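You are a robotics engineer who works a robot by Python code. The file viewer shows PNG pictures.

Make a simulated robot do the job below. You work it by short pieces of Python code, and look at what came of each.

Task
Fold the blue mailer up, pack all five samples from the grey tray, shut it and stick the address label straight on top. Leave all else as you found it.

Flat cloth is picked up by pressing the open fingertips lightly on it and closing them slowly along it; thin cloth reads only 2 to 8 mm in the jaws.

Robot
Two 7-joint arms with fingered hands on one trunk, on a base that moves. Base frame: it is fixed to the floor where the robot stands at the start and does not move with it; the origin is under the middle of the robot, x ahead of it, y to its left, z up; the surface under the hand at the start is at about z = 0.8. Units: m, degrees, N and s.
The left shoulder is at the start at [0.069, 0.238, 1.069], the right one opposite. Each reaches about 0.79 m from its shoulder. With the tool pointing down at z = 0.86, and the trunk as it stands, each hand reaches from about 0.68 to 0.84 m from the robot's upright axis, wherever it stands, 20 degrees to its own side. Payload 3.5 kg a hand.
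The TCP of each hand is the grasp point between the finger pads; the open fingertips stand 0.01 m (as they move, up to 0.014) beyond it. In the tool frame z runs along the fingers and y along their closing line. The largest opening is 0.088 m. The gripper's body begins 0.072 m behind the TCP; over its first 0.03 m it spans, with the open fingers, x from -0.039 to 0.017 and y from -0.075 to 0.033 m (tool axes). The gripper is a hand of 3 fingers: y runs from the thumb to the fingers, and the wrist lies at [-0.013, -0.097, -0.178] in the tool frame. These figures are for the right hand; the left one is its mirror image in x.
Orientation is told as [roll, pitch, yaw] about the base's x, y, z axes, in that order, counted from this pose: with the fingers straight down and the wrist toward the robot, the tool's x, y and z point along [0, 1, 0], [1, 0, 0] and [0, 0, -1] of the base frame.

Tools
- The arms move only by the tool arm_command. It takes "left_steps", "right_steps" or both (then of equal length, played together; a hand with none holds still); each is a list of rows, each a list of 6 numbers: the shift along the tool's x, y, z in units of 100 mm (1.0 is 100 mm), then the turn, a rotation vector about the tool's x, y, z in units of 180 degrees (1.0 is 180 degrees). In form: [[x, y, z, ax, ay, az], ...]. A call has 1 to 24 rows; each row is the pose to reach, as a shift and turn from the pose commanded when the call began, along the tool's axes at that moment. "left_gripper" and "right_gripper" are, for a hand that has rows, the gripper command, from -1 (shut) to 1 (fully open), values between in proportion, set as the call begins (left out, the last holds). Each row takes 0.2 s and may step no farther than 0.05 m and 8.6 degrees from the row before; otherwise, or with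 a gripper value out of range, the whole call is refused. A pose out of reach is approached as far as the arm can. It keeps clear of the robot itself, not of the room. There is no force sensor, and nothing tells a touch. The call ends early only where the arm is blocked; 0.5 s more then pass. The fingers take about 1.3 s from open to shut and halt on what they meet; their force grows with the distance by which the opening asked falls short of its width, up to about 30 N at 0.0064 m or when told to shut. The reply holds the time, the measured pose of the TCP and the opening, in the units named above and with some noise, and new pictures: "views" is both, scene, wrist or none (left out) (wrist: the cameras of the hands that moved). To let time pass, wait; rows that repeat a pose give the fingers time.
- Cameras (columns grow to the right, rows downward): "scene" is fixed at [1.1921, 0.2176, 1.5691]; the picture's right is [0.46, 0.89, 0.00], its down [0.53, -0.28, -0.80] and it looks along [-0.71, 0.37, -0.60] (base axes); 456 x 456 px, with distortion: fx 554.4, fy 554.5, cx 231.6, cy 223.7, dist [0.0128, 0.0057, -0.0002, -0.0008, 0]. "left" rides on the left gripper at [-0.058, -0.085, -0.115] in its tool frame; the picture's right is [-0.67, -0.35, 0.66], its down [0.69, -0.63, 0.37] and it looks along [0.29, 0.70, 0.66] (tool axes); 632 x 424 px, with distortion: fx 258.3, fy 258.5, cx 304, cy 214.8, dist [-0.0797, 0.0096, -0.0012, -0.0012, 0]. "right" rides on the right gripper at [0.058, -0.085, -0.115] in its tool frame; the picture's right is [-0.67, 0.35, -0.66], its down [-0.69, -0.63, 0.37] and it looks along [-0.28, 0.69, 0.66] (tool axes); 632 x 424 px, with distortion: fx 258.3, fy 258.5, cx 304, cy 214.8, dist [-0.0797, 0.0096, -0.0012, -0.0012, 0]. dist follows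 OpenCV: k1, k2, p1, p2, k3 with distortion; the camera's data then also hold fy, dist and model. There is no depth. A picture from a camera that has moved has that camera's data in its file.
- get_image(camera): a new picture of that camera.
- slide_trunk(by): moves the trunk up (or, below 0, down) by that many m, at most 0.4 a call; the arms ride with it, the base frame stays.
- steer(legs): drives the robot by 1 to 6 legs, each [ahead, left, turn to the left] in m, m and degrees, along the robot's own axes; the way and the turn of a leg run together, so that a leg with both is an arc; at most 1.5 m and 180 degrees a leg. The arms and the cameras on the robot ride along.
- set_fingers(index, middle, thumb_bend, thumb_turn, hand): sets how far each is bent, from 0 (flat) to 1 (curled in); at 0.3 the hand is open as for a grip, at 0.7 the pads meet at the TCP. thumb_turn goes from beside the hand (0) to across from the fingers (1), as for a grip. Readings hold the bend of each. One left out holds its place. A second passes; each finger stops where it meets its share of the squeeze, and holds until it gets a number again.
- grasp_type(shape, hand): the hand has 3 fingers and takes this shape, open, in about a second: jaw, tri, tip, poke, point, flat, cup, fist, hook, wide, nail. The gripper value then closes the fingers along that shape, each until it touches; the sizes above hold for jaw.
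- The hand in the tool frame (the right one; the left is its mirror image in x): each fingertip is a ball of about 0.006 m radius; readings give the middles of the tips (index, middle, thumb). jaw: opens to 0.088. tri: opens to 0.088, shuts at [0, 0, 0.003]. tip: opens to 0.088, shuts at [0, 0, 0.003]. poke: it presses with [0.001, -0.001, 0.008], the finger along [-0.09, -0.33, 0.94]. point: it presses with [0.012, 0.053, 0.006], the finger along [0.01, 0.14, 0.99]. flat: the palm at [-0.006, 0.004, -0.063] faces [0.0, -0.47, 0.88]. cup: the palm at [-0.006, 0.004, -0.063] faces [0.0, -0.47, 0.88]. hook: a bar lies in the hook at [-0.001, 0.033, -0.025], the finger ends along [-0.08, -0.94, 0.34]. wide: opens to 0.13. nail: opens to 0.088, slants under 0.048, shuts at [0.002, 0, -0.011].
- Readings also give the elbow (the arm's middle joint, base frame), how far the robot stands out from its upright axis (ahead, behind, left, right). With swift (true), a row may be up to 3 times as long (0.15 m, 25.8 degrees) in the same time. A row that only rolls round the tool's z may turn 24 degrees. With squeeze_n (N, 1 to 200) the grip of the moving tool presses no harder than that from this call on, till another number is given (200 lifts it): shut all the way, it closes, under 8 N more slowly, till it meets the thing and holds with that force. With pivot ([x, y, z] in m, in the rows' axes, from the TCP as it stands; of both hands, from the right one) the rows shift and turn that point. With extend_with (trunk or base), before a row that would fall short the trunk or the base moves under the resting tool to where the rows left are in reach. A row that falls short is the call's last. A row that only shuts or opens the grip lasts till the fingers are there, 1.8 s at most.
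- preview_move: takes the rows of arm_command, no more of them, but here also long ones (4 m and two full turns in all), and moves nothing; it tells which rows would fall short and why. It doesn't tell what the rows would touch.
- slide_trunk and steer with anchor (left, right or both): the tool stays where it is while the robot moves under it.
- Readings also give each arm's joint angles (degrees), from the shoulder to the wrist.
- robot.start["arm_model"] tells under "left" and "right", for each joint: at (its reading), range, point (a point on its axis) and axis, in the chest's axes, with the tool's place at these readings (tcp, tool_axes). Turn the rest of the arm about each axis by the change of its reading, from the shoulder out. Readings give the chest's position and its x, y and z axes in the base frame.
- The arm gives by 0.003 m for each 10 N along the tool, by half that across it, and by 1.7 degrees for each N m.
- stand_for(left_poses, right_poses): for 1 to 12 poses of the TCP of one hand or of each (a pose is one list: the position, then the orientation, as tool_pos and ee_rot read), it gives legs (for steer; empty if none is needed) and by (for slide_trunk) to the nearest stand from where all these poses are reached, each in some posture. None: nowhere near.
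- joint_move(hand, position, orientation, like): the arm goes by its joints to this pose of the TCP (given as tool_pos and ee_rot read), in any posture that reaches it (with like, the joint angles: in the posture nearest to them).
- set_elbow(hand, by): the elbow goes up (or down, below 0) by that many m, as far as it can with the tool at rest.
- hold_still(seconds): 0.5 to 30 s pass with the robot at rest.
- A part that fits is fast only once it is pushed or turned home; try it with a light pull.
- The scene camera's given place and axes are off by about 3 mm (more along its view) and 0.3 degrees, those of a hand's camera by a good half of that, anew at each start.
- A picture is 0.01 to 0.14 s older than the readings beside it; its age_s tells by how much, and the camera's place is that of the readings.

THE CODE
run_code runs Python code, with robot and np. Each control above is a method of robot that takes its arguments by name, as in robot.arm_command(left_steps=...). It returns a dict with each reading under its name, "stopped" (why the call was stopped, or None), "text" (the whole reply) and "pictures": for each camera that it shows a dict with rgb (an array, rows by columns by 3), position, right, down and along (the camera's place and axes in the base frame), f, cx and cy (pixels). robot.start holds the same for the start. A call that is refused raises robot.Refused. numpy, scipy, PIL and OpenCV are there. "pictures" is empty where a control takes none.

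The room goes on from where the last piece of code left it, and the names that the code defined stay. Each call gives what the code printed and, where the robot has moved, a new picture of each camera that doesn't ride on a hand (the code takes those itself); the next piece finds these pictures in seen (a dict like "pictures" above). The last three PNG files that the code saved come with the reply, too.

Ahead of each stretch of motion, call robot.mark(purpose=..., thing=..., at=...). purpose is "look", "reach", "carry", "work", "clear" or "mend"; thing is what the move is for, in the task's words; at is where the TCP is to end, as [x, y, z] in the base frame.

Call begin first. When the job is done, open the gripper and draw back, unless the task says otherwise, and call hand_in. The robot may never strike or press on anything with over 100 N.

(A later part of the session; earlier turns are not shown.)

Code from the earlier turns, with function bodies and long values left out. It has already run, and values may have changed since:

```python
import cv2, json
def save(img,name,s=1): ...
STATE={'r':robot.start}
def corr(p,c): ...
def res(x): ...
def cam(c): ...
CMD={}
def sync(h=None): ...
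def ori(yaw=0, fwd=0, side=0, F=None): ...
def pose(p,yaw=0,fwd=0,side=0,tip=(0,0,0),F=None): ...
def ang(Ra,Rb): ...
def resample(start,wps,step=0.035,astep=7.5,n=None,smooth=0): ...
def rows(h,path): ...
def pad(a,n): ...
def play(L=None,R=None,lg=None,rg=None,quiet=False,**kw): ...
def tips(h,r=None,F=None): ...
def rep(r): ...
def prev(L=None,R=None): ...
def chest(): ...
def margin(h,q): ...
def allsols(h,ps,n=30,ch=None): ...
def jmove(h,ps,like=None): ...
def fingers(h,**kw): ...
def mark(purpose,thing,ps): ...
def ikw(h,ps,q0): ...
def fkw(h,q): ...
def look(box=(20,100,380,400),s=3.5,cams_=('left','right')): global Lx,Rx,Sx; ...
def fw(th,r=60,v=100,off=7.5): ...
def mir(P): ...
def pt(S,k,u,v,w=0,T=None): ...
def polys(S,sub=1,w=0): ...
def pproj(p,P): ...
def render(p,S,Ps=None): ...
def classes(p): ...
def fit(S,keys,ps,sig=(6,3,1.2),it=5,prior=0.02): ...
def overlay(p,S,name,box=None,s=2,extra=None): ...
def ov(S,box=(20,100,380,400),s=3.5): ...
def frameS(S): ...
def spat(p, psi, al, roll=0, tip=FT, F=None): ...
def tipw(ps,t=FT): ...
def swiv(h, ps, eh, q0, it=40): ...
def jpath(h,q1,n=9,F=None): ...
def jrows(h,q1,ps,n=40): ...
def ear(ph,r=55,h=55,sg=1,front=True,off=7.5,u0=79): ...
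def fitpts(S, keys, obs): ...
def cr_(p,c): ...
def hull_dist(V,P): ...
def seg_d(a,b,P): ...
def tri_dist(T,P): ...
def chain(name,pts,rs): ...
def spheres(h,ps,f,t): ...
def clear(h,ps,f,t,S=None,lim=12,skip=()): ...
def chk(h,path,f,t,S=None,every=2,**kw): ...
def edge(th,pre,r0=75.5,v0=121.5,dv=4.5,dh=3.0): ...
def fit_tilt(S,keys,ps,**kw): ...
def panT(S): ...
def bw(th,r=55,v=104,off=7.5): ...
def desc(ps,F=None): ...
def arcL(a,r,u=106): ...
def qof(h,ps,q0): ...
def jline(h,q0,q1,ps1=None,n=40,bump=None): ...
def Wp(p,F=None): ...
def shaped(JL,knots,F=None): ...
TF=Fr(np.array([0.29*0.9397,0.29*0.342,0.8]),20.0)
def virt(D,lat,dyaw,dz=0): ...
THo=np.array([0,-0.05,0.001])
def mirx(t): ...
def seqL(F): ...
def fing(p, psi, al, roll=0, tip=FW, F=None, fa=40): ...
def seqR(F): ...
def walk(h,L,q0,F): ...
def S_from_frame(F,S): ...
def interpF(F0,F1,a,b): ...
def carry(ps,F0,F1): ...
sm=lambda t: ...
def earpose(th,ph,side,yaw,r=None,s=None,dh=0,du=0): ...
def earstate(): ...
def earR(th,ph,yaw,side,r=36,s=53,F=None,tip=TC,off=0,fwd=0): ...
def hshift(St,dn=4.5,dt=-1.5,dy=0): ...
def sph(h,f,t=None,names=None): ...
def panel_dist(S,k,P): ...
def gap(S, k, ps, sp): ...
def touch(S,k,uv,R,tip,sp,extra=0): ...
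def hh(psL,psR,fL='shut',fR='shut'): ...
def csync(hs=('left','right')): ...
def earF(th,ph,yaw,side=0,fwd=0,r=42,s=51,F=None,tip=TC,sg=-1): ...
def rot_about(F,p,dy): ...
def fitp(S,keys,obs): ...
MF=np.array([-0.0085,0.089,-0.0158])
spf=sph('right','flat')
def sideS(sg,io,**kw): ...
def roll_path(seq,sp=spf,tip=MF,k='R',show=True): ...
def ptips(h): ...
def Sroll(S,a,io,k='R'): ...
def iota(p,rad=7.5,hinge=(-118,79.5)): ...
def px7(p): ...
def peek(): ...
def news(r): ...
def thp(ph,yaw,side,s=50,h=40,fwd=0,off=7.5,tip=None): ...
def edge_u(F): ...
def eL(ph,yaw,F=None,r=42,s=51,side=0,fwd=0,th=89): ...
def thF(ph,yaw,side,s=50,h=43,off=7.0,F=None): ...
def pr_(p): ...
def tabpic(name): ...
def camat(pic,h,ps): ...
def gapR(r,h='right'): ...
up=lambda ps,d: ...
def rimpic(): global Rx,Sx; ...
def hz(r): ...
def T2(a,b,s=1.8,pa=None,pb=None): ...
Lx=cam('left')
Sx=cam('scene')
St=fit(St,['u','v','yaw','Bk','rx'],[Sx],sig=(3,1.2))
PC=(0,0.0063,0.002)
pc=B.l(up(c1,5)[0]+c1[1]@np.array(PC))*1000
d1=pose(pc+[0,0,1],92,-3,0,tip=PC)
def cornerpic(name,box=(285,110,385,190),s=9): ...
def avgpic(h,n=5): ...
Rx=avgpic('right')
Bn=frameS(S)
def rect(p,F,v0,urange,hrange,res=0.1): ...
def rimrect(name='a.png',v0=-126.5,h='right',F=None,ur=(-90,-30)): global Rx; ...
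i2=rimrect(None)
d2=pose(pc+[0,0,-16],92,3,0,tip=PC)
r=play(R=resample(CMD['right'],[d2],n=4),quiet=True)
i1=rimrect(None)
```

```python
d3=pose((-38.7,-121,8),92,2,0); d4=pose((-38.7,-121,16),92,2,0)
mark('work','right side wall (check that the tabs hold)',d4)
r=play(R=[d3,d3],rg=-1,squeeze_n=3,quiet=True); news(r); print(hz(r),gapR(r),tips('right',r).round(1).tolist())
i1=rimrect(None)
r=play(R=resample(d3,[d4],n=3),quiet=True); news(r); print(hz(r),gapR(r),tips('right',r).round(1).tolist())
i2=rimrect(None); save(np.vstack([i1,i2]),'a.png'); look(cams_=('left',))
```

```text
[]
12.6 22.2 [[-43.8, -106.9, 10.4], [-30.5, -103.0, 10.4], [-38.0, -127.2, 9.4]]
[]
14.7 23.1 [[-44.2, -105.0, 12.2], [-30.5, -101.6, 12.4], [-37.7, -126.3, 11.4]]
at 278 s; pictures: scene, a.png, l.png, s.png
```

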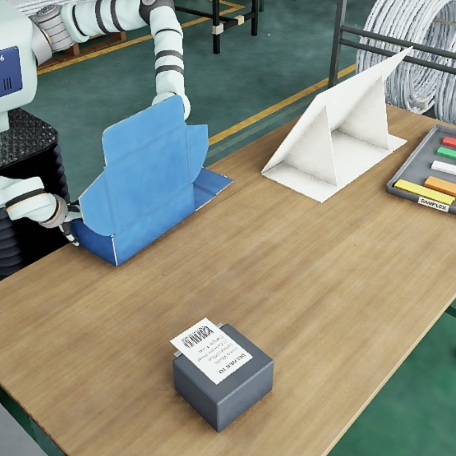

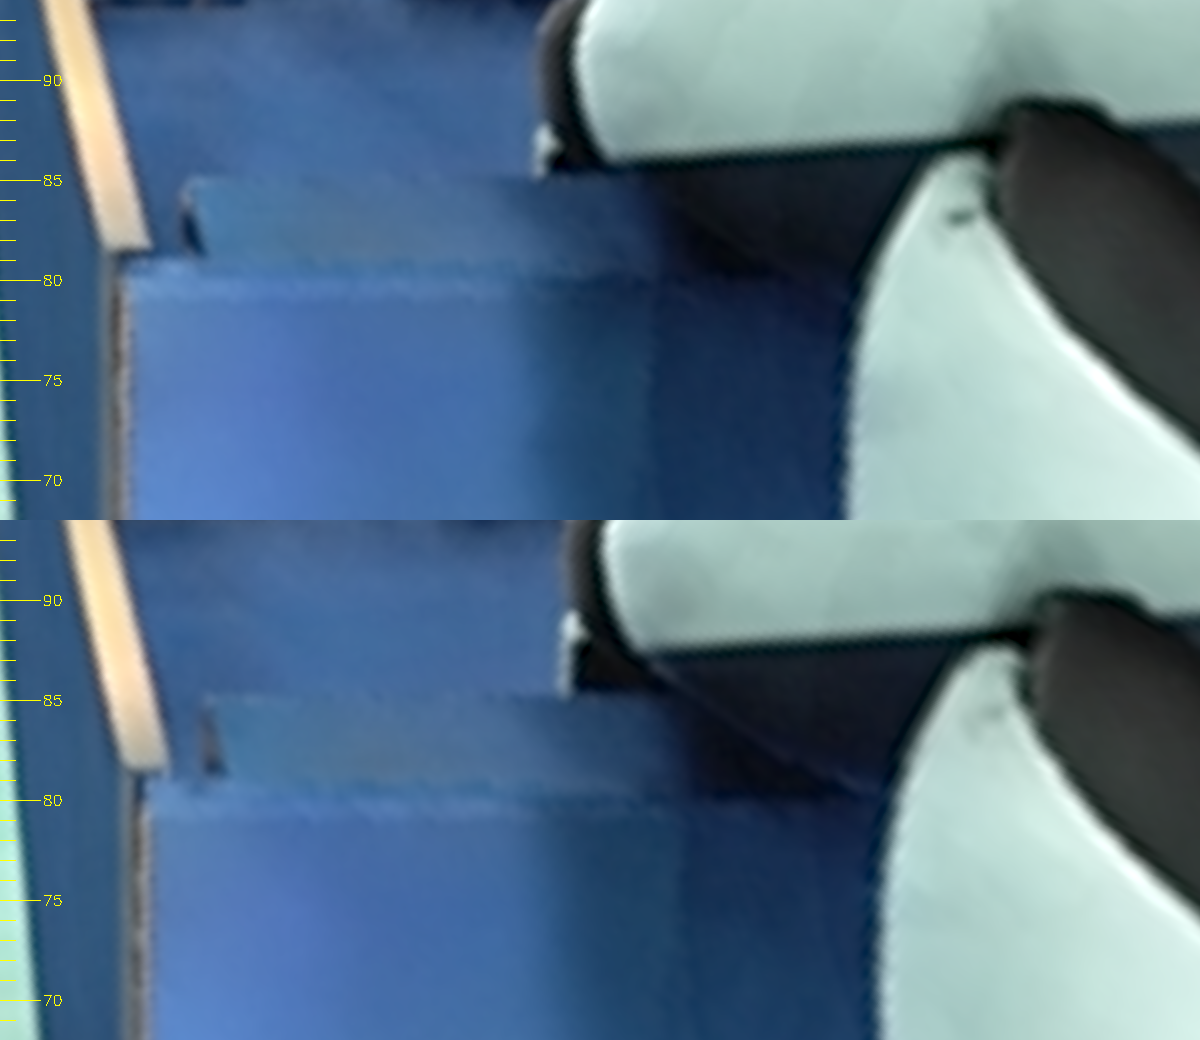

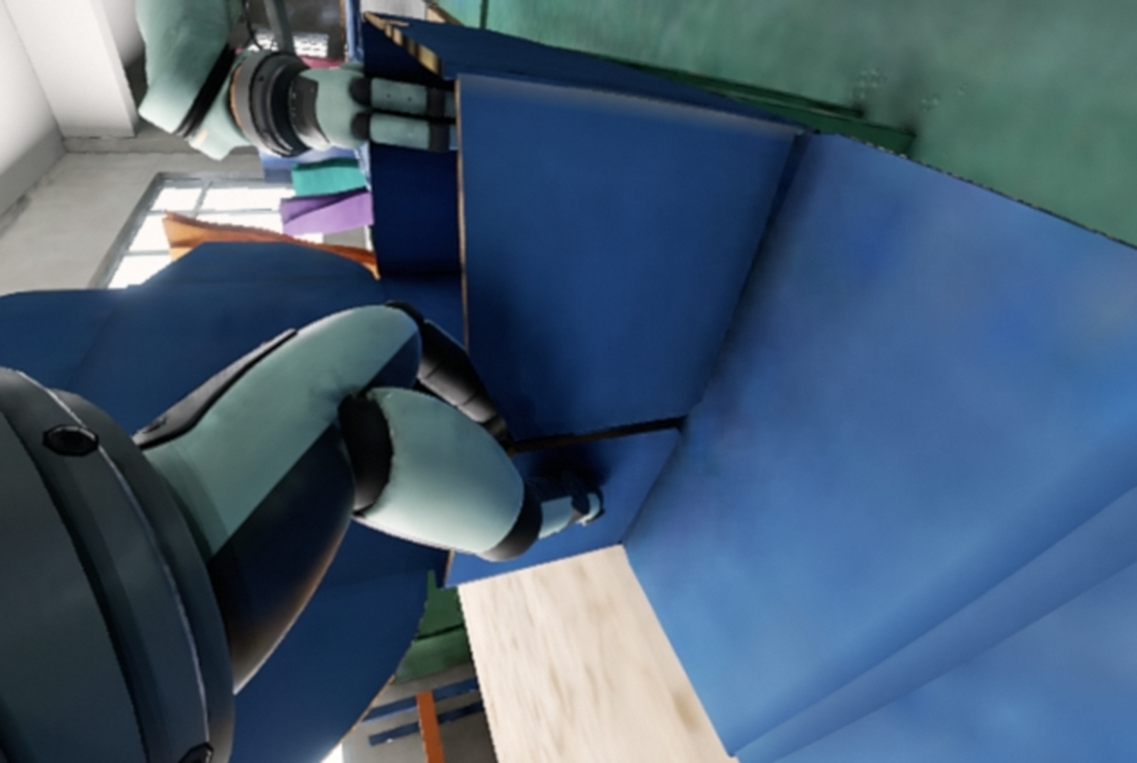

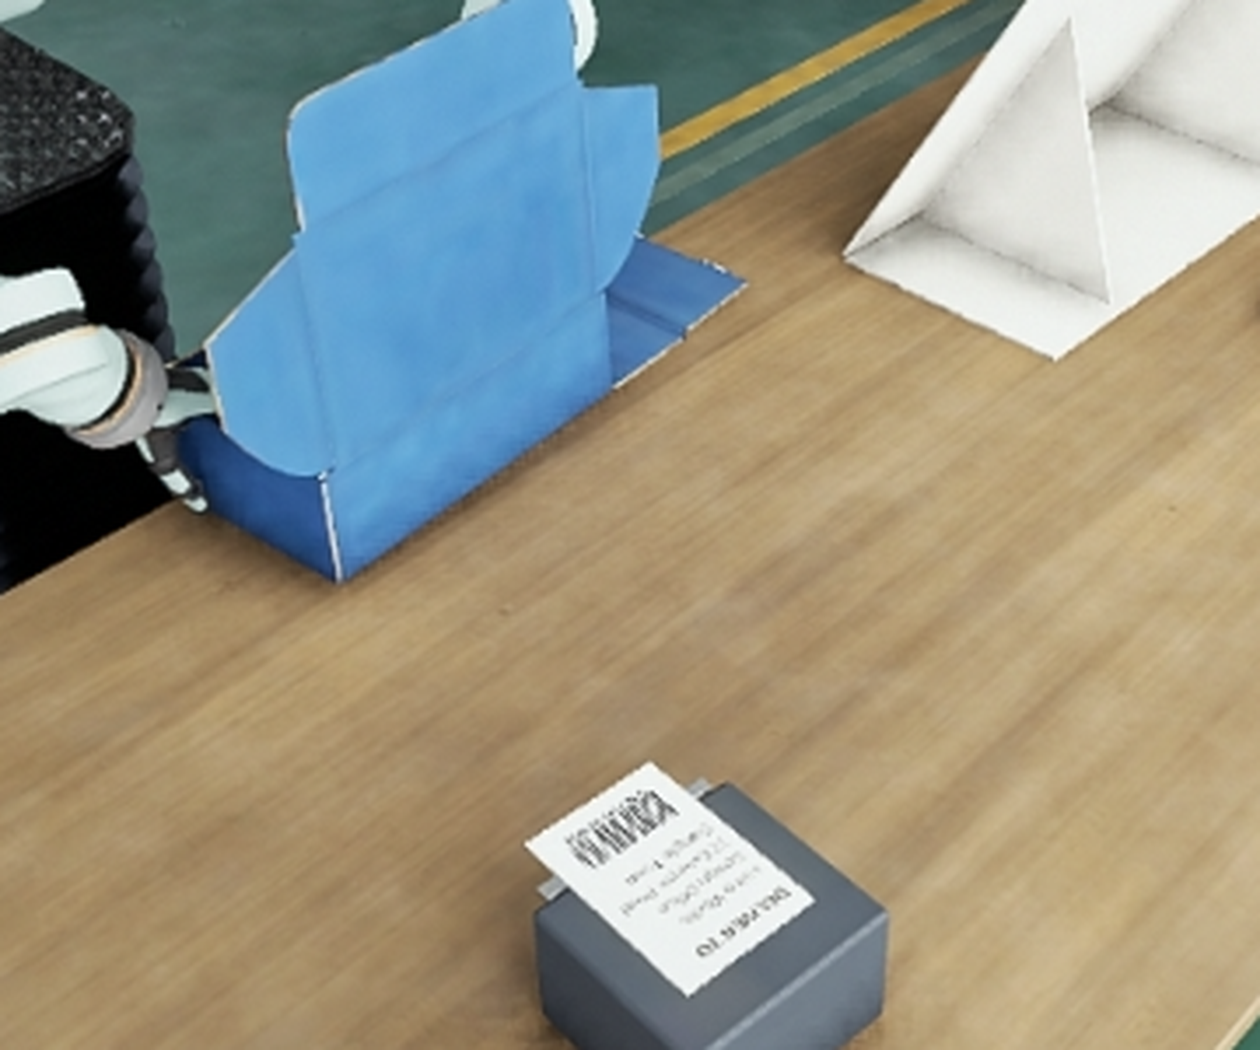

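```python
l1=pose((5,130,108),-89,0,30)
mark('clear','back-left ear and right side wall',l1)
Lp=[CMD['left']]*3+resample(CMD['left'],[l1],step=0.025)
r=play(L=Lp,lg=-0.3,quiet=True); news(r)
a=avgpic('left',3)
r=play(R=[d4],rg=-0.35,quiet=True); news(r); print(hz(r),gapR(r),tips('right',r).round(1).tolist())
b=avgpic('left',3)
f=lambda p:(255*np.clip(p['rgb'][20:200,210:360]/150,0,1)**0.5)
save(np.hstack([f(a),f(b)]),'l.png',4.5); rimrect('a.png'); rep(r)
```

```text
[]
[]
15.0 41.1 [[-44.2, -99.3, 13.3], [-29.6, -98.7, 13.3], [-37.8, -140.2, 11.7]]
t 282.7 stopped None base [-0.407, 0.2395, 20.8] chest [-0.3615, 0.2528, 1.07]
  left tcp [  5.7 131.9 107.5] err [ 0.7  1.9 -0.5] 0.4 w 0.0315 bend [0.56, 0.57, 0.55, 1.0] q [129, 59, -131, 93, -15, 17, 78] elb [-281.  370.  417.]
      tips [[2.7, 110.9, 103.2], [16.4, 111.4, 110.2], [6.8, 155.9, 106.1]]
  right tcp [ -38.6 -119.4   15. ] err [ 0.1  1.6 -1. ] 0.6 w 0.0275 bend [0.57, 0.58, 0.58, 1.0] q [81, 43, -60, 61, 138, -84, -45] elb [-291. -341.  208.]
      tips [[-44.2, -99.3, 13.3], [-29.6, -98.7, 13.3], [-37.8, -140.2, 11.7]]
at 283 s; pictures: scene, l.png, a.png
```

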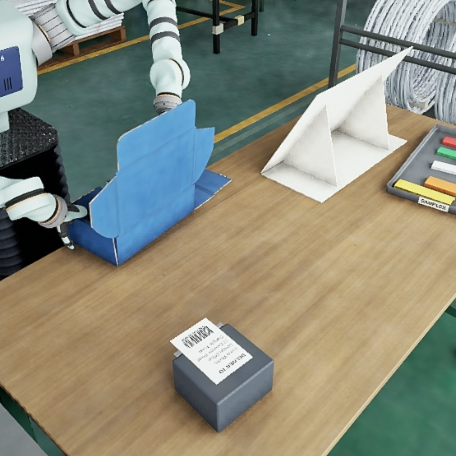

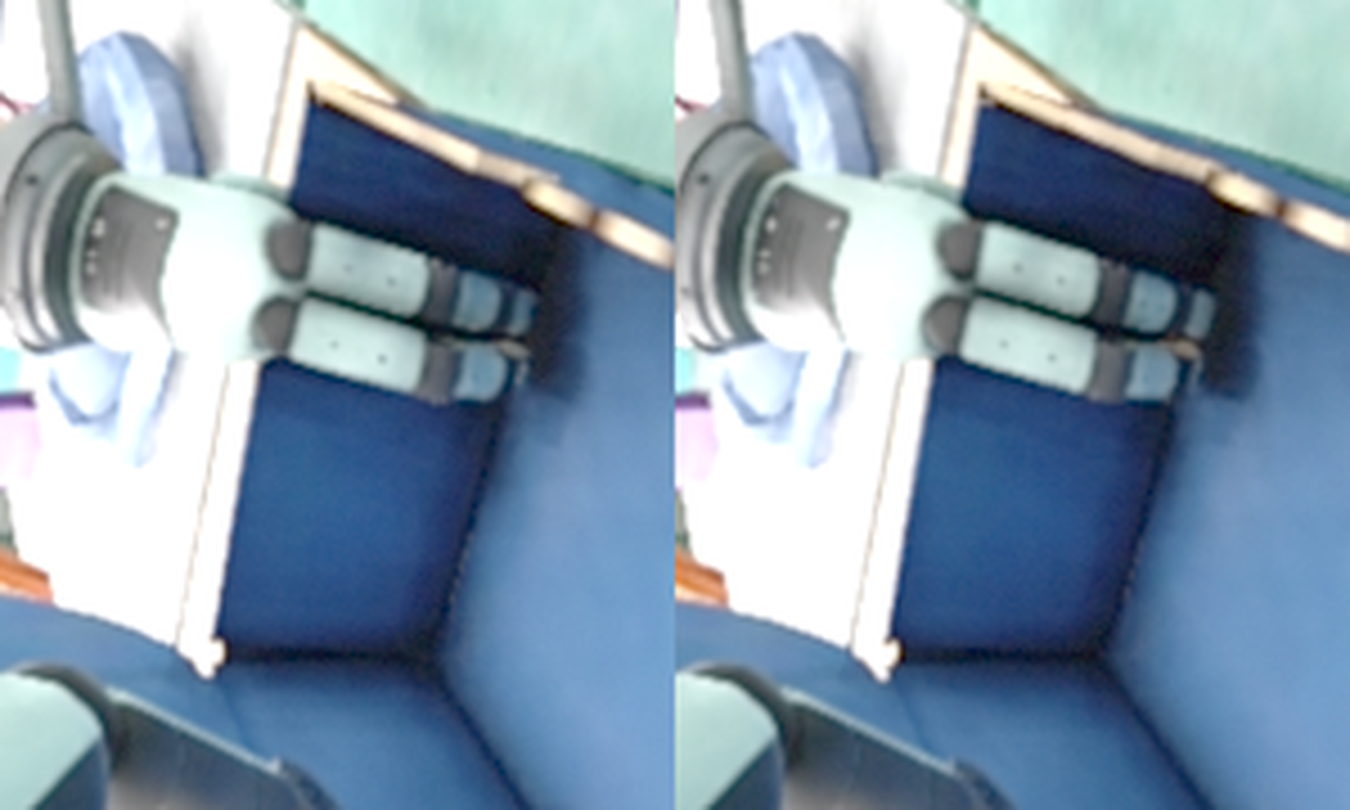

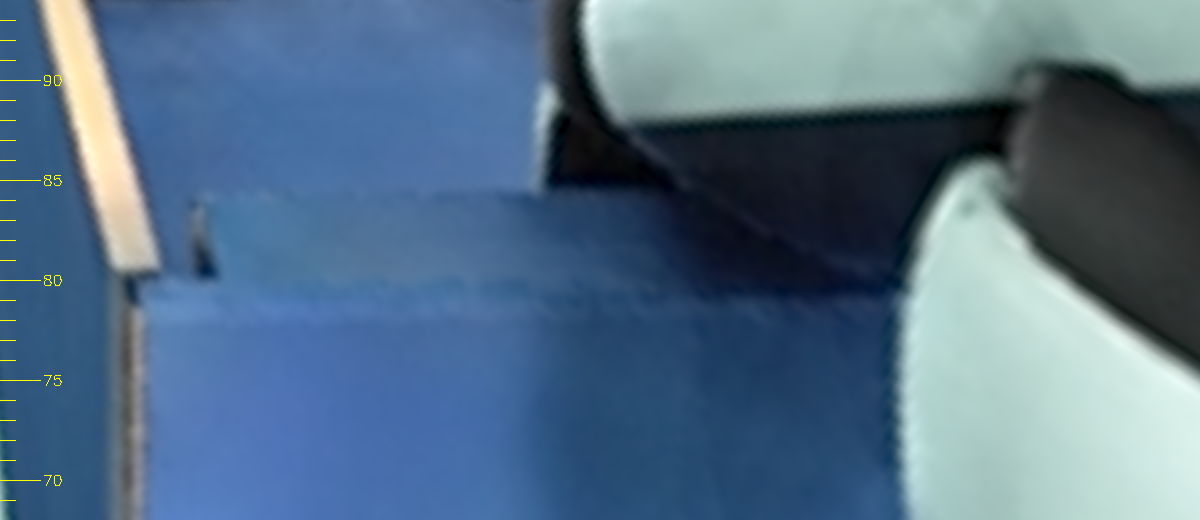

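```python
import linecache
look()
St.update(rx=0,h=0,Bk=85)
St=fit(St,['u','v','yaw','Bk'],[Sx],sig=(3,1.2)); S=hshift(St); B=frameS(S)
overlay(Sx,St,'s.png',box=(20,80,300,300),s=4.2); overlay(Lx,S,'l.png',s=1.8); overlay(Rx,S,'r.png',s=1.8)
print(edge_u(B)); print(TF.l(B.o)*1000,B.yaw); rep(STATE['r'])
print(spf)
```

```text
{'u': -105.6, 'v': 22.6, 'yaw': -16.0, 'F': 89.2, 'h': 0.0, 'rx': 0.0, 'ry': 0.0, 'Bk': 83.3, 'eFL': 90.0, 'eFR': 90.0, 'eBL': 88.0, 'lid': 0.0, 'eBR': 90.9, 'sR': 90.0, 'rollR': 180.0} 21
[(-125, -66), (0, -50), (125, -35), (210, -25), (284, -16)]
[ 50.11820266 387.48257147   0.        ] 27.004307206044615
t 282.7 stopped None base [-0.407, 0.2395, 20.8] chest [-0.3615, 0.2528, 1.07]
  left tcp [ 14.3 127.9 107.5] err [ 0.8  1.9 -0.5] 0.4 w 0.0315 bend [0.56, 0.57, 0.55, 1.0] q [129, 59, -131, 93, -15, 17, 78] elb [-263.  377.  417.]
      tips [[10.4, 107.0, 103.2], [24.1, 107.0, 110.2], [16.2, 151.9, 106.1]]
  right tcp [ -39.9 -121.5   15. ] err [ 0.2  1.6 -1. ] 0.6 w 0.0275 bend [0.57, 0.58, 0.58, 1.0] q [81, 43, -60, 61, 138, -84, -45] elb [-301. -333.  208.]
      tips [[-44.7, -101.2, 13.3], [-30.1, -101.1, 13.3], [-39.9, -142.2, 11.7]]
[('mid', array([-0.012,  0.026, -0.072]), 0.009), ('mid', array([-0.01184,  0.03228, -0.0664 ]), 0.0087), ('mid', array([-0.01168,  0.03856, -0.0608 ]), 0.0084), ('mid', array([-0.01152,  0.04484, -0.0552 ]), 0.0081), ('mid', array([-0.01136,  0.05112, -0.0496 ]), 0.0078), ('mid', array([-0.0112,  0.0574, -0.044 ]), 0.0075), ('mid', array([-0.01104,  0.06368, -0.0384 ]), 0.0072), ('mid', array([-0.01088,  0.06996, -0.0328 ]), 0.0069), ('mid', array([-0.01072,  0.07624, -0.0272 ]), 0.0066), ('mid', array([-0.01056,  0.08252, -0.0216 ]), 0.0063), ('midtip', array([-0.0104,  0.0888, -0.016 ]), 0.006), ('idx',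 array([ 0.01 ,  0.024, -0.072]), 0.009), ('idx', array([ 0.00998889,  0.03018889, -0.06633333]), 0.008666666666666666), ('idx', array([ 0.00997778,  0.03637778, -0.06066667]), 0.008333333333333333), ('idx', array([ 0.00996667,  0.04256667, -0.055     ]), 0.008), ('idx', array([ 0.00995556,  0.04875556, -0.04933333]), 0.007666666666666666), ('idx', array([ 0.00994444,  0.05494444, -0.04366667]), 0.007333333333333333), ('idx', array([ 0.00993333,  0.06113333, -0.038     ]), 0.006999999999999999), ('idx', array([ 0.00992222,  0.06732222, -0.03233333]), 0.006666666666666666), ('idx', array([ 0.00991111,  0.07351111, -0.02666667]), 0.006333333333333333), ('idxtip', array([ 0.0099,  0.0797, -0.021 ]), 0.006)]
at 283 s; pictures: s.png, l.png, r.png
```

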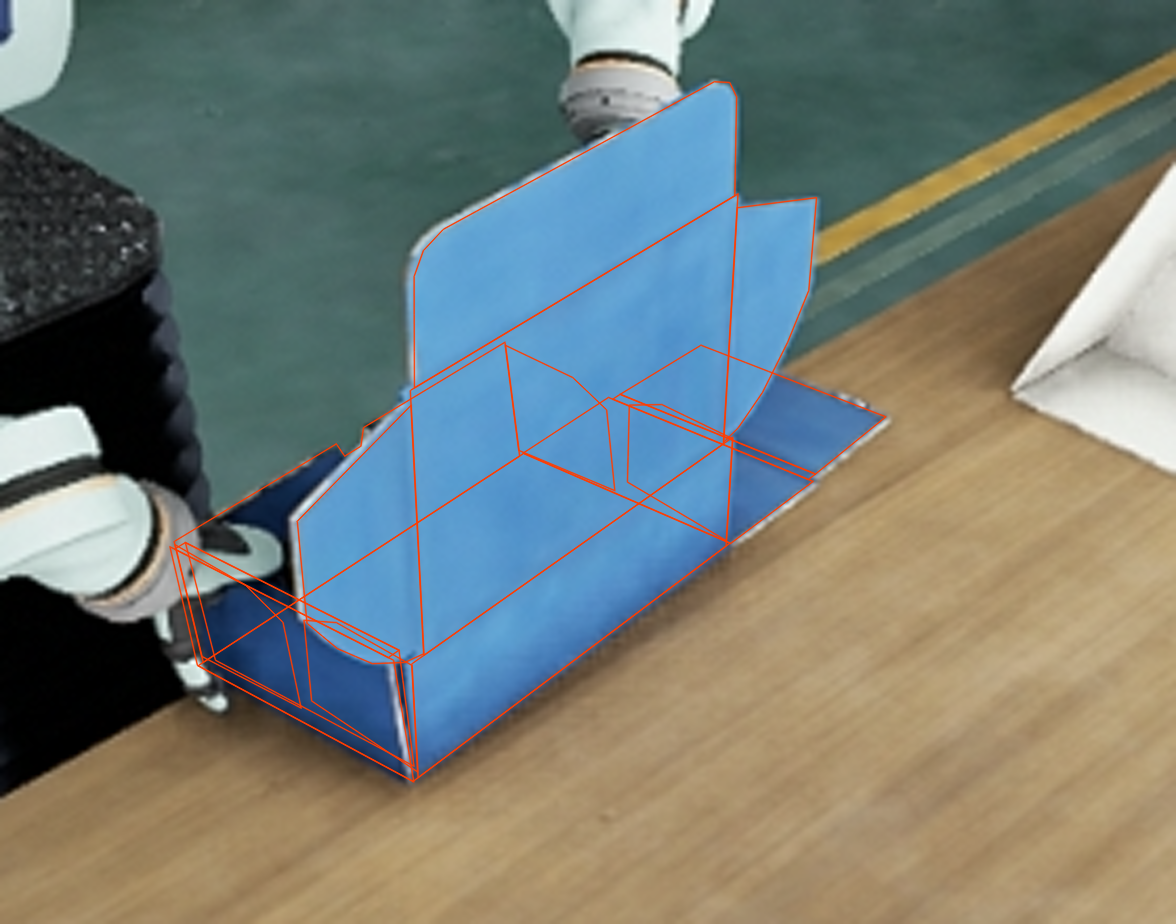

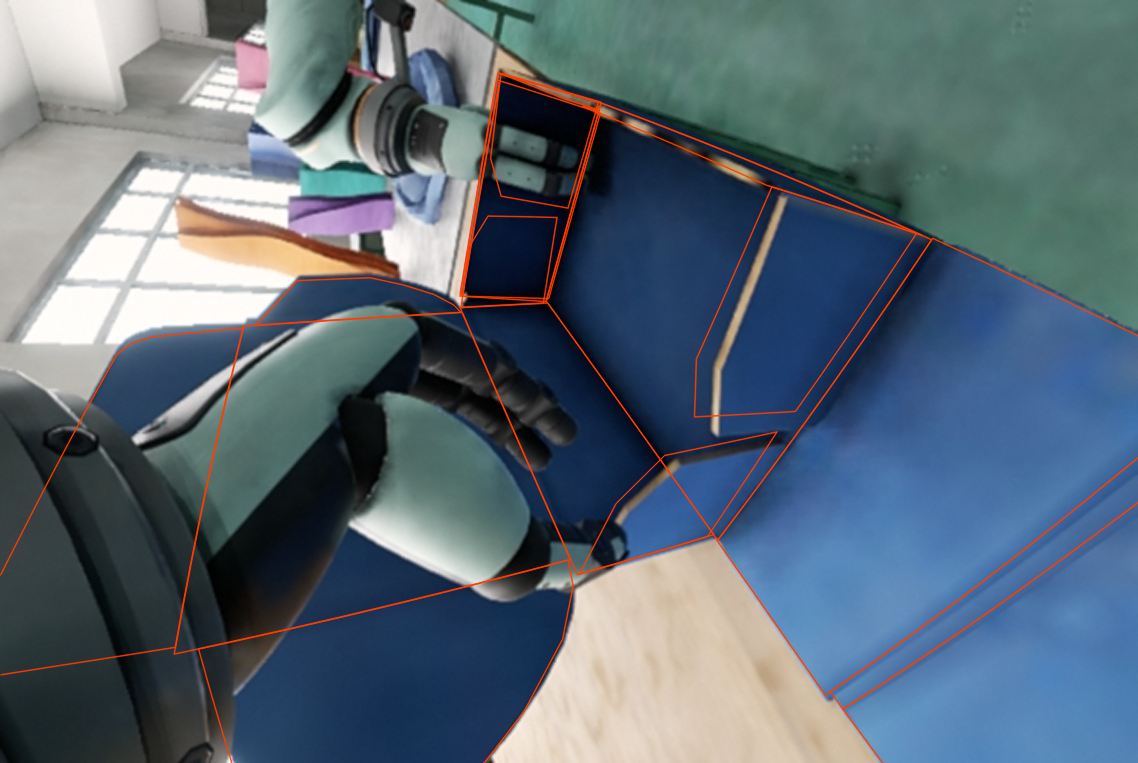

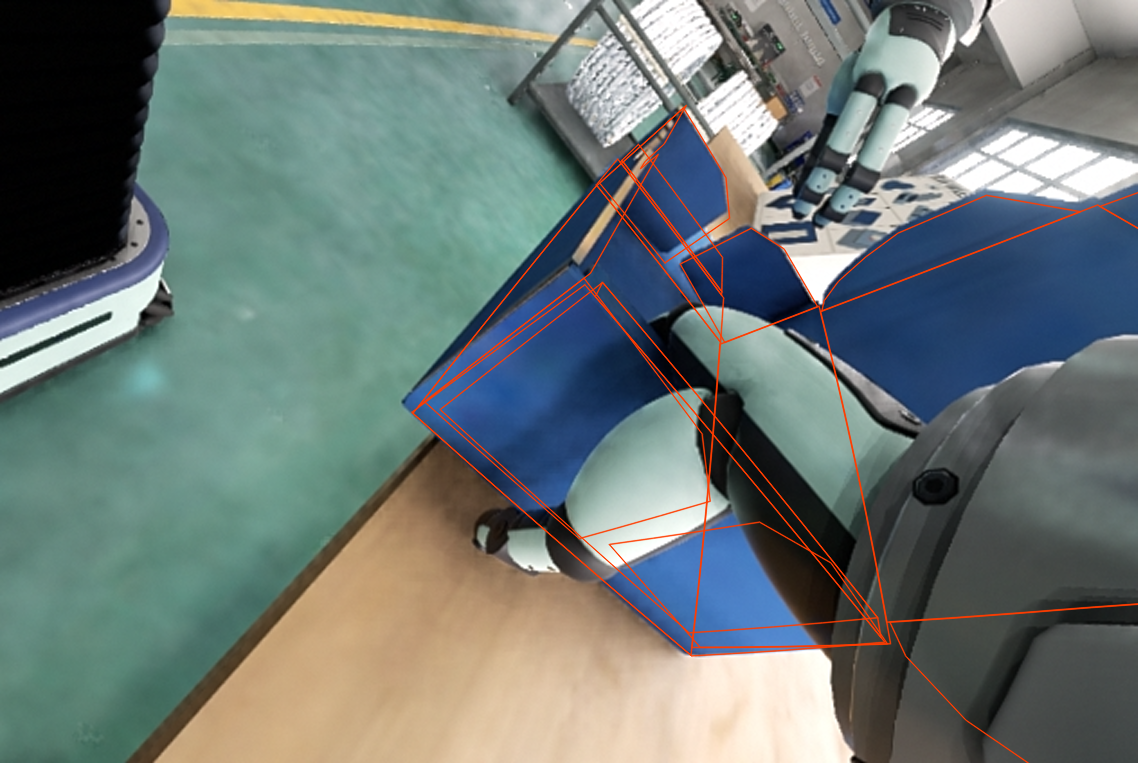

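```python
S=fitp(dict(S),['eFL','eBL','F'],[(Lx,'eFL',(-138,197),np.array([715,432])/1.8),(Lx,'eFL',(-151,173),np.array([718,368])/1.8),(Lx,'eFL',(-155,121.5),np.array([783,197])/1.8),(Lx,'eBL',(138,197),np.array([677,463])/1.8)])
S['F']=90
MFL=MF*np.array([-1,1,1]); spl=sph('left','flat'); THL=THo.copy()
R1=resample(CMD['right'],[pose((-39,-122,60),92,2,0),pose((-38,-118,97),91,2,0)],step=0.025)
R2=resample(R1[-1],[pose((-33,-85,102),88,2,0),pose((-26,-42,85),84,2,0),pose((-22,-27,45),82,2,0),pose((-22,-25,16),82,2,0)],step=0.03,smooth=1)+[pose((-22,-25,9),82,2,0),pose((-22,-25,4),82,2,0)]
print(len(R1),len(R2)); chk('right',R1,'open','open',S,lim=4,every=9); chk('right',R2,'shut','shut',S,lim=10,every=2)
print('cur',tipw(CMD['left'],MFL).round())
W1=[fing((-40,130,122),-75,36,roll=-18,tip=MFL,fa=41),fing((-85,230,85),-57,24,roll=-4,tip=MFL,fa=41),fing((-104,288,24),-46,16,tip=MFL,fa=41)]
L1=resample(CMD['left'],W1,step=0.035,smooth=1); print(len(L1))
W2=[fing((-96,298,-12),-42,13,tip=MFL,fa=41),fing((-73,281,-17),-42,13,tip=MFL,fa=41),fing((-49,260,-16),-42,13,tip=MFL,fa=41)]
L2=resample(L1[-1],W2,step=0.03)
chk('left',L1+L2,'flat','open',S,every=1,lim=12)
SP=roll_path([(5,0,-48,50,-42,13),(12,0,-48,50,-43,13),(21,4,-46,51,-45,14),(30,10,-44,52,-48,15),(39,14,-42,52,-52,16),(48,16,-40,51,-57,18),(57,18,-38,50,-62,20),(65,20,-36,50,-66,22),(74,21,-35,50,-70,23),(82,24,-34,50,-74,24),(89,28,-33,50,-77,25),(91,40,-32,50,-80,26),(91,54,-32,50,-83,27),(90,67,-32,51,-85,28),(90,80,-32,51,-87,30),(90,92,-32,51,-89,32),(90,102,-32,51,-90,34)],sp=spl,tip=MFL,k='L')
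for o in walk('left',[('a',CMD['left'])]+[(i,p) for i,p in enumerate(L1+L2+SP)],STATE['r']['left_joint angles'],B)[::3]: print(o)
prev(L=L1+L2+SP); prev(R=R1+R2)
```

```text
{'eFL': np.float64(81.5), 'eBL': np.float64(83.9), 'F': np.float64(89.4)} [-0.6  2.6 -3.9  2.3 -7.  -5.5 -3.1  1.9]
4 8
0 [84, 43, -60, 60, 140, -87, -44]  
3 [89, 45, -60, 61, 144, -92, -38]  
0 [91, 43, -61, 62, 141, -88, -35]  
2 [91, 38, -63, 61, 135, -81, -31]  
4 [89, 33, -64, 59, 130, -74, -32]  
6 [86, 31, -65, 56, 128, -72, -36]  table:mid 6,midtip 0,idxtip 0,th 7,thtip 0 | base:mid 3,midtip -3,idx 9,idxtip -3,th 4,thtip -3
7 [86, 31, -65, 56, 128, -72, -36]  table:mid 1,midtip -5,idx 7,idxtip -5,th 2,thtip -5 | base:mid -2,midtip -7,idx 4,idxtip -7,th -1,thtip -7
cur [ 11.  37. 126.]
13
0 [128, 61, -131, 93, -13, 20, 80]  
1 [128, 63, -132, 95, -11, 22, 82]  
2 [128, 66, -132, 96, -10, 25, 84]  
3 [128, 68, -133, 98, -8, 27, 86]  
4 [128, 71, -134, 99, -6, 30, 88]  
5 [127, 73, -135, 100, -4, 33, 90]  
6 [126, 76, -136, 101, -3, 35, 91]  
7 [122, 84, -134, 107, -1, 29, 86]  
8 [113, 92, -127, 112, 4, 23, 77]  
9 [96, 98, -115, 116, 16, 21, 58]  
10 [78, 100, -102, 117, 36, 23, 32]  
11 [66, 100, -97, 116, 52, 29, 9]  
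12 [58, 97, -97, 113, 59, 39, -7]  
13 [55, 93, -96, 109, 63, 44, -14]  
14 [53, 89, -96, 105, 65, 46, -16]  
15 [55, 85, -95, 103, 68, 43, -16]  iL:mid 10,midtip 11
16 [57, 83, -94, 102, 72, 40, -17]  iL:mid 5,midtip 10,idx 10,idxtip 11
5 0 mid [-48. 259.   3.] iL:mid 0,midtip 3,idx 2,idxtip 3
12 0 idx [-48. 258.  22.] iL:mid 1,midtip 0,idx 0,idxtip 0
21 4 idxtip [-46. 253.  45.] iL:mid 3,midtip 2,idx 1,idxtip 0
30 10 idxtip [-44. 243.  70.] iL:mid 6,midtip 3,idx 3,idxtip 0
39 14 idxtip [-42. 229.  91.] iL:midtip 3,idx 4,idxtip 0
48 16 idxtip [-40. 210. 107.] iL:midtip 2,idx 5,idxtip 0
57 18 idxtip [-38. 189. 119.] iL:midtip 0,idxtip 0
65 20 midtip [-36. 170. 127.] iL:midtip 0,idxtip 1
74 21 midtip [-35. 149. 133.] iL:midtip 0,idxtip 3
82 24 midtip [-34. 128. 135.] iL:midtip 0,idxtip 4
89 28 midtip [-33. 108. 133.] iL:midtip 0,idxtip 5
91 40 midtip [-32.  94. 127.] iL:midtip 0,idxtip 6
91 54 midtip [-32.  84. 119.] iL:midtip 0,idxtip 5
90 67 midtip [-32.  77. 111.] iL:mid 6,midtip 0,idxtip 5
90 80 midtip [-32.  72. 100.] iL:mid 4,midtip 0,idxtip 3
90 92 midtip [-32.  69.  89.] iL:mid 3,midtip 0,idx 5,idxtip 2
90 102 midtip [-32.  68.  80.] iL:mid 2,midtip 0,idx 2,idxtip 0
('a', [128, 58, -131, 92, -15, 17, 78], True, 16, [-258, 375, 416])
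(2, [128, 66, -132, 96, -10, 25, 84], True, 15, [-275, 411, 414])
(5, [127, 73, -135, 100, -4, 33, 90], True, 12, [-296, 446, 407])
(8, [113, 92, -127, 112, 4, 23, 77], True, 20, [-358, 519, 363])
(11, [68, 100, -99, 116, 52, 30, 8], True, 28, [-409, 555, 312])
(14, [55, 89, -98, 105, 66, 47, -17], True, 39, [-386, 549, 254])
(17, [61, 85, -96, 105, 73, 39, -17], True, 39, [-366, 539, 250])
(20, [72, 93, -98, 110, 61, 28, 4], True, 34, [-378, 544, 298])
(23, [98, 90, -113, 106, 21, 28, 48], True, 34, [-350, 522, 336])
(26, [110, 79, -120, 98, 7, 37, 60], True, 27, [-304, 480, 357])
(29, [111, 68, -121, 88, 2, 45, 60], True, 26, [-266, 437, 353])
(32, [111, 61, -124, 80, -3, 52, 59], True, 23, [-246, 405, 346])
every row is in reach
left fingertips at the last pose, as now bent (base frame): [[0.088, 0.575, 0.844], [0.1, 0.581, 0.844], [0.073, 0.615, 0.833]]
every row is in reach
right fingertips at the last pose, as now bent (base frame): [[0.167, 0.467, 0.802], [0.18, 0.471, 0.802], [0.185, 0.43, 0.8]]
at 283 s; pictures: scene
```

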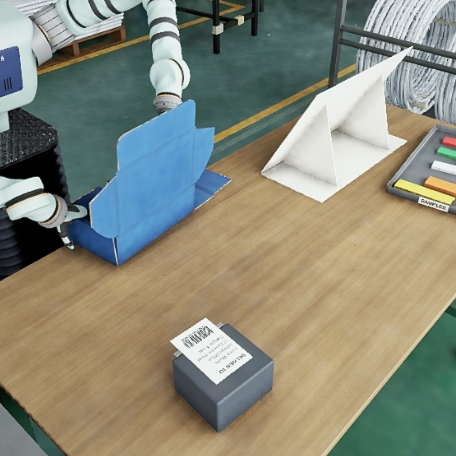

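```python
mark('reach','floor of the mailer (right hand) and left side panel (left hand)',L1[-1])
r=play(L=L1[:4],R=R1,lg=1.0,quiet=True); news(r)
R2b=R2[:6]+[pose((-22,-25,13),82,2,0),pose((-22,-25,7),82,2,0),pose((-22,-25,3),82,2,0)]
r=play(L=L1[4:],R=R2b,rg=-1,squeeze_n=30,quiet=True); news(r)
fingers('left',index=0.0,middle=0.0); rep(STATE['r'])
look()
St=fit(St,['u','v','yaw','Bk'],[Sx],sig=(3,1.2)); S2=dict(S); S2.update({k:v for k,v in hshift(St).items() if k in('u','v','yaw','Bk')}); 
print('shift',(B.l(frameS(S2).o)*1000).round(1),frameS(S2).yaw-B.yaw)
overlay(Sx,St,'s.png',box=(20,60,300,300),s=4.2); overlay(Lx,S2,'l.png',s=1.8); overlay(Rx,S2,'r.png',s=1.8)
```

```text
[]
[]
left [0.13, 0.01, 0.34, 0.99] [[-0.0088, 0.0665, -0.0071], [0.0079, 0.0868, -0.0149], [-0.0001, -0.0509, 0.0012]] None
t 288.4 stopped None base [-0.407, 0.2395, 20.8] chest [-0.3646, 0.2541, 1.0694]
  left tcp [-156.2  329.5  -37.3] err [-0.2 -0.1  0.4] 0.3 w 0.1037 bend [0.13, 0.01, 0.34, 0.99] q [52, 98, -89, 114, 59, 36, -6] elb [-418.  563.  290.]
      tips [[-126.4, 286.0, 4.7], [-105.4, 288.3, 22.2], [-185.5, 359.8, -65.9]]
  right tcp [-21.5 -22.1  11.2] err [0.5 2.9 8.2] 0.7 w 0.0001 bend [0.73, 0.72, 0.74, 1.0] q [86, 31, -64, 56, 128, -72, -36] elb [-275. -268.  208.]
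      tips [[-26.8, -24.0, 9.0], [-12.0, -23.3, 10.6], [-18.4, -20.8, 11.1]]
{'u': -106.3, 'v': 22.1, 'yaw': -16.1, 'F': 89.2, 'h': 0.0, 'rx': 0.0, 'ry': 0.0, 'Bk': 83.1, 'eFL': 90.0, 'eFR': 90.0, 'eBL': 88.0, 'lid': 0.0, 'eBR': 90.9, 'sR': 90.0, 'rollR': 180.0} 38
shift [-0.5 -0.7  0. ] -0.09149674060818214
at 288 s; pictures: scene, s.png, l.png, r.png
```

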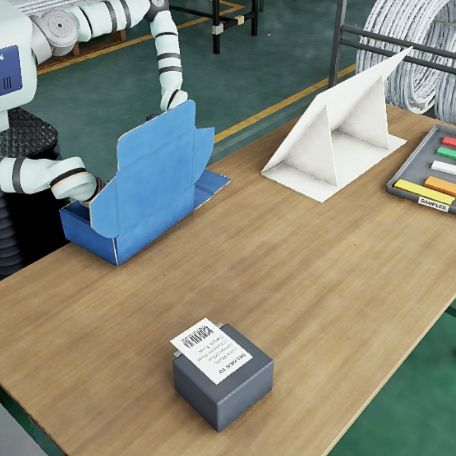

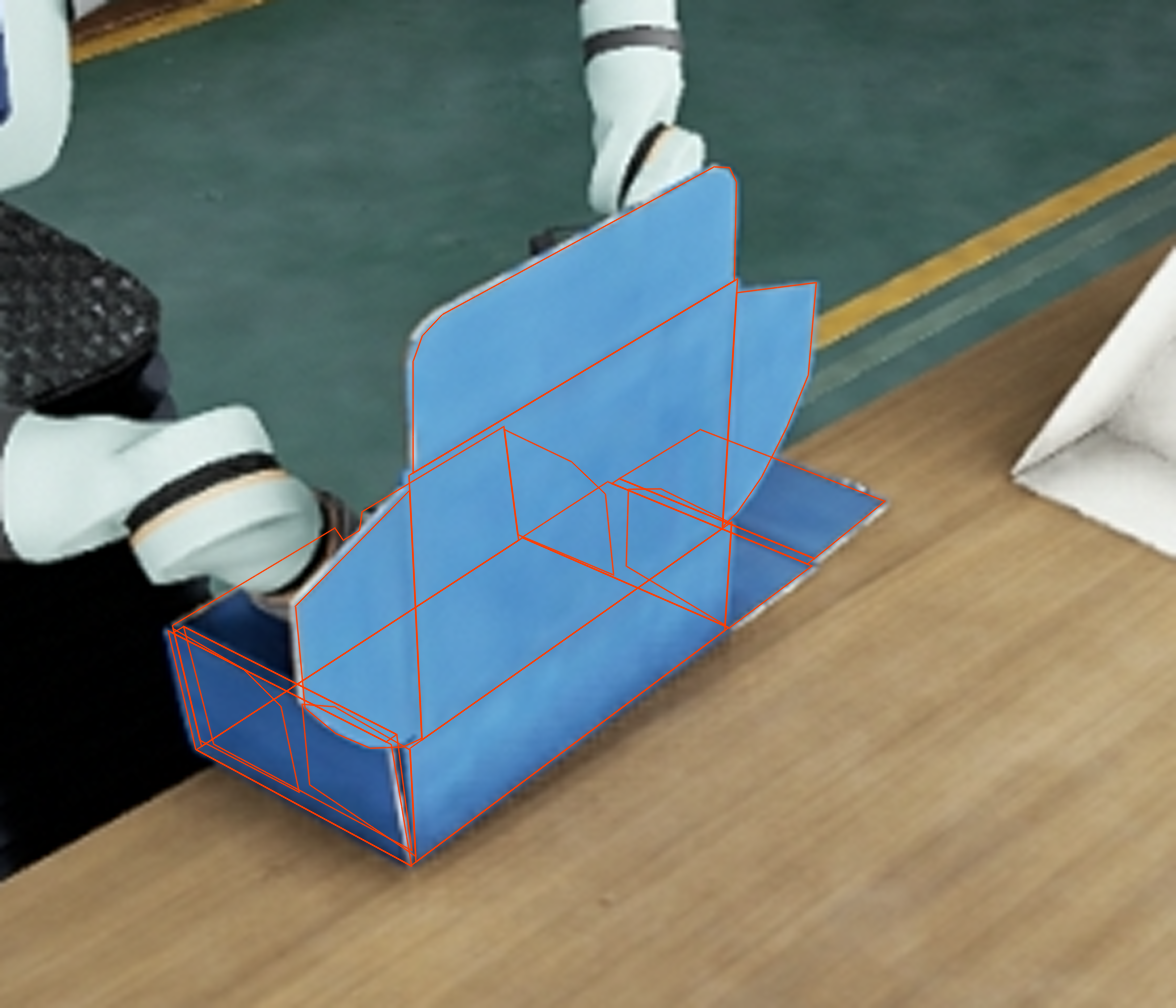

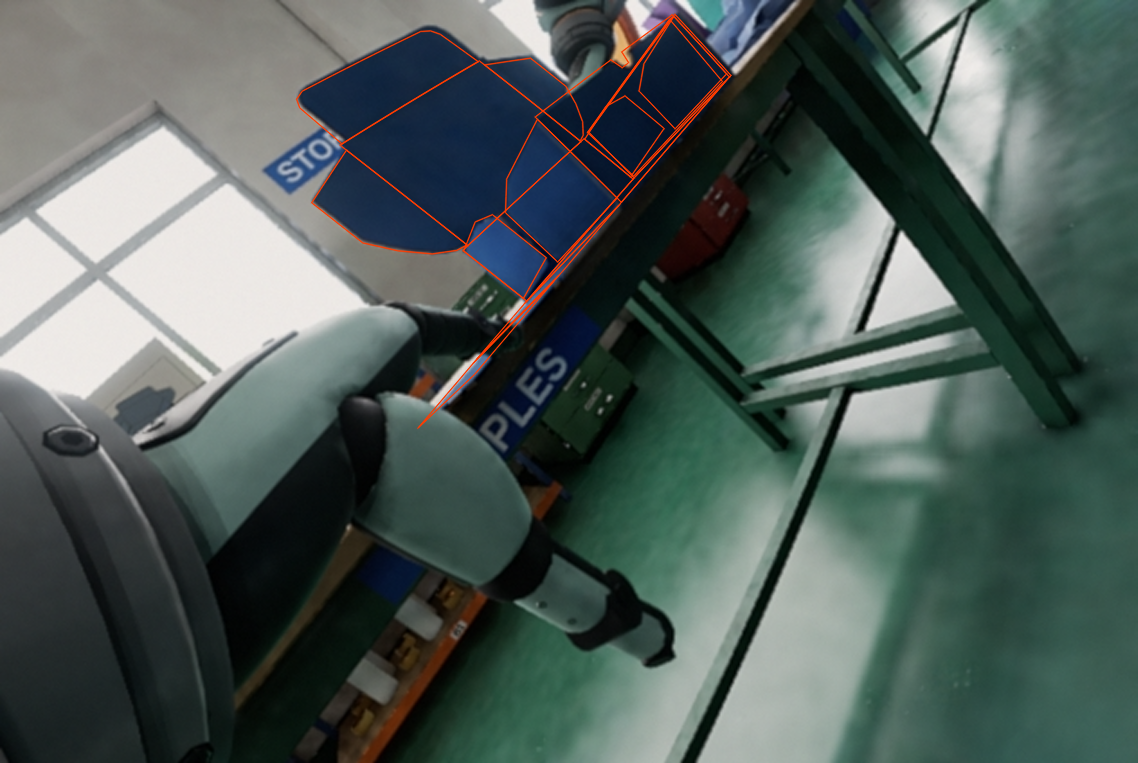

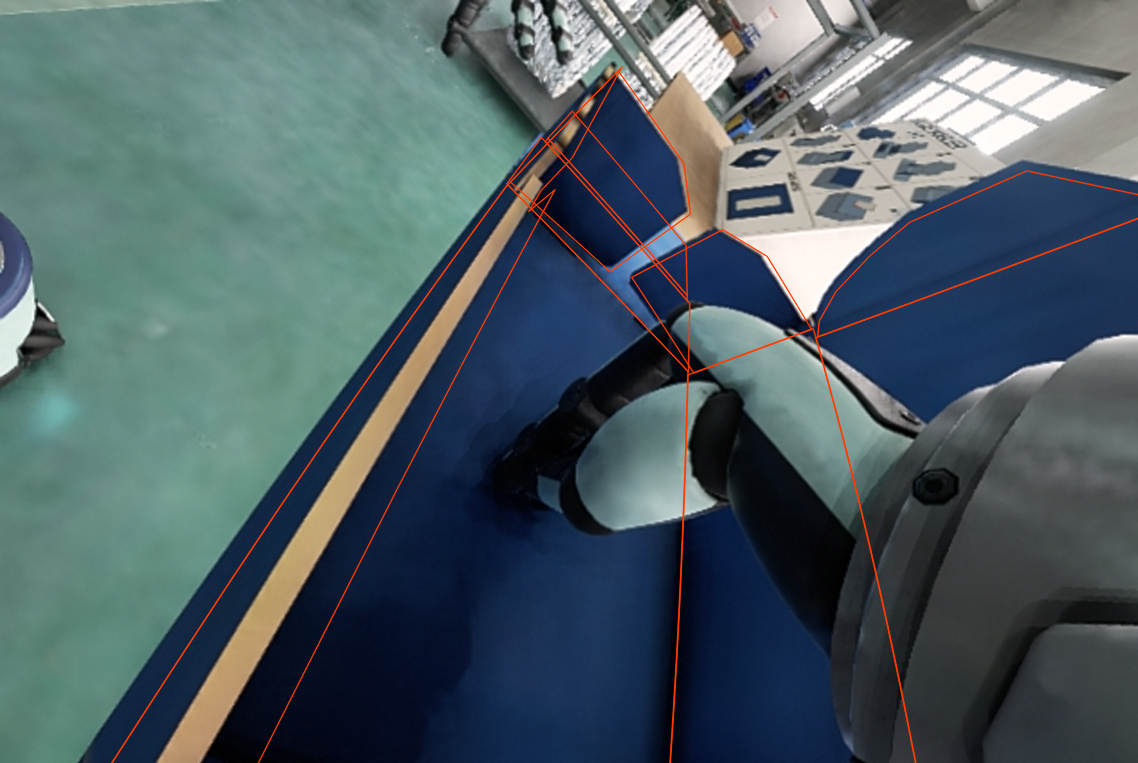

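```python
mark('reach','left side panel of the mailer',L2[-1])
r=play(L=L2,quiet=True); news(r); t=tips('left'); print(t.round(1),r['left_bend'])
if abs(t[1][0]+49)<6 and t[1][2]<-11:
    mark('work','left side wall of the mailer',SP[4])
    r=play(L=SP[:5]); news(r)
    look()
    St.update(sL=39,rollL=14)
    St=fit(St,['u','v','yaw','sL','rollL'],[Sx],sig=(3,1.2)); S2=dict(S); S2.update({k:v for k,v in hshift(St).items() if k in('u','v','yaw','Bk','sL','rollL')})
    print('shift',(B.l(frameS(S2).o)*1000).round(1),frameS(S2).yaw-B.yaw)
    overlay(Sx,St,'s.png',box=(20,60,300,300),s=4.2); overlay(Lx,S2,'l.png',s=1.8); overlay(Rx,S2,'r.png',s=1.8)
```

```text
[]
[[ -67.3  251.4  -15.1]
 [ -47.3  260.2  -14.6]
 [-131.   321.  -109.8]] [0.0, 0.0, 0.32, 1.0]
t 291.3 stopped None base [-0.407, 0.2395, 20.8] chest [-0.3641, 0.2542, 1.0694]
  left tcp [-89.5 275.8  30. ] err [-0.2  0.4  0.9] 0.5 w 0.1178 bend [0.01, 0.0, 0.32, 1.0] q [71, 94, -90, 111, 46, 23, 23] elb [-384.  546.  299.]
      tips [[-61.8, 226.3, 91.1], [-41.5, 228.9, 96.1], [-115.0, 308.3, 1.9]]
  right tcp [-21.5 -22.1  11.1] err [0.5 2.9 8.1] 0.7 w 0.0001 bend [0.73, 0.72, 0.75, 1.0] q [86, 31, -64, 56, 128, -72, -36] elb [-275. -268.  208.]
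      tips [[-26.8, -24.0, 8.9], [-12.0, -23.3, 10.5], [-18.4, -20.8, 11.0]]
[]
{'u': -106.5, 'v': 22.3, 'yaw': -16.0, 'F': 89.2, 'h': 0.0, 'rx': 0.0, 'ry': 0.0, 'Bk': 83.1, 'eFL': 90.0, 'eFR': 90.0, 'eBL': 88.0, 'lid': 0.0, 'eBR': 90.9, 'sR': 90.0, 'rollR': 180.0, 'sL': 44.1, 'rollL': 9.4} 30
shift [-0.8 -0.6  0. ] -0.04423471095399378
at 291 s; pictures: scene, s.png, l.png, r.png
```

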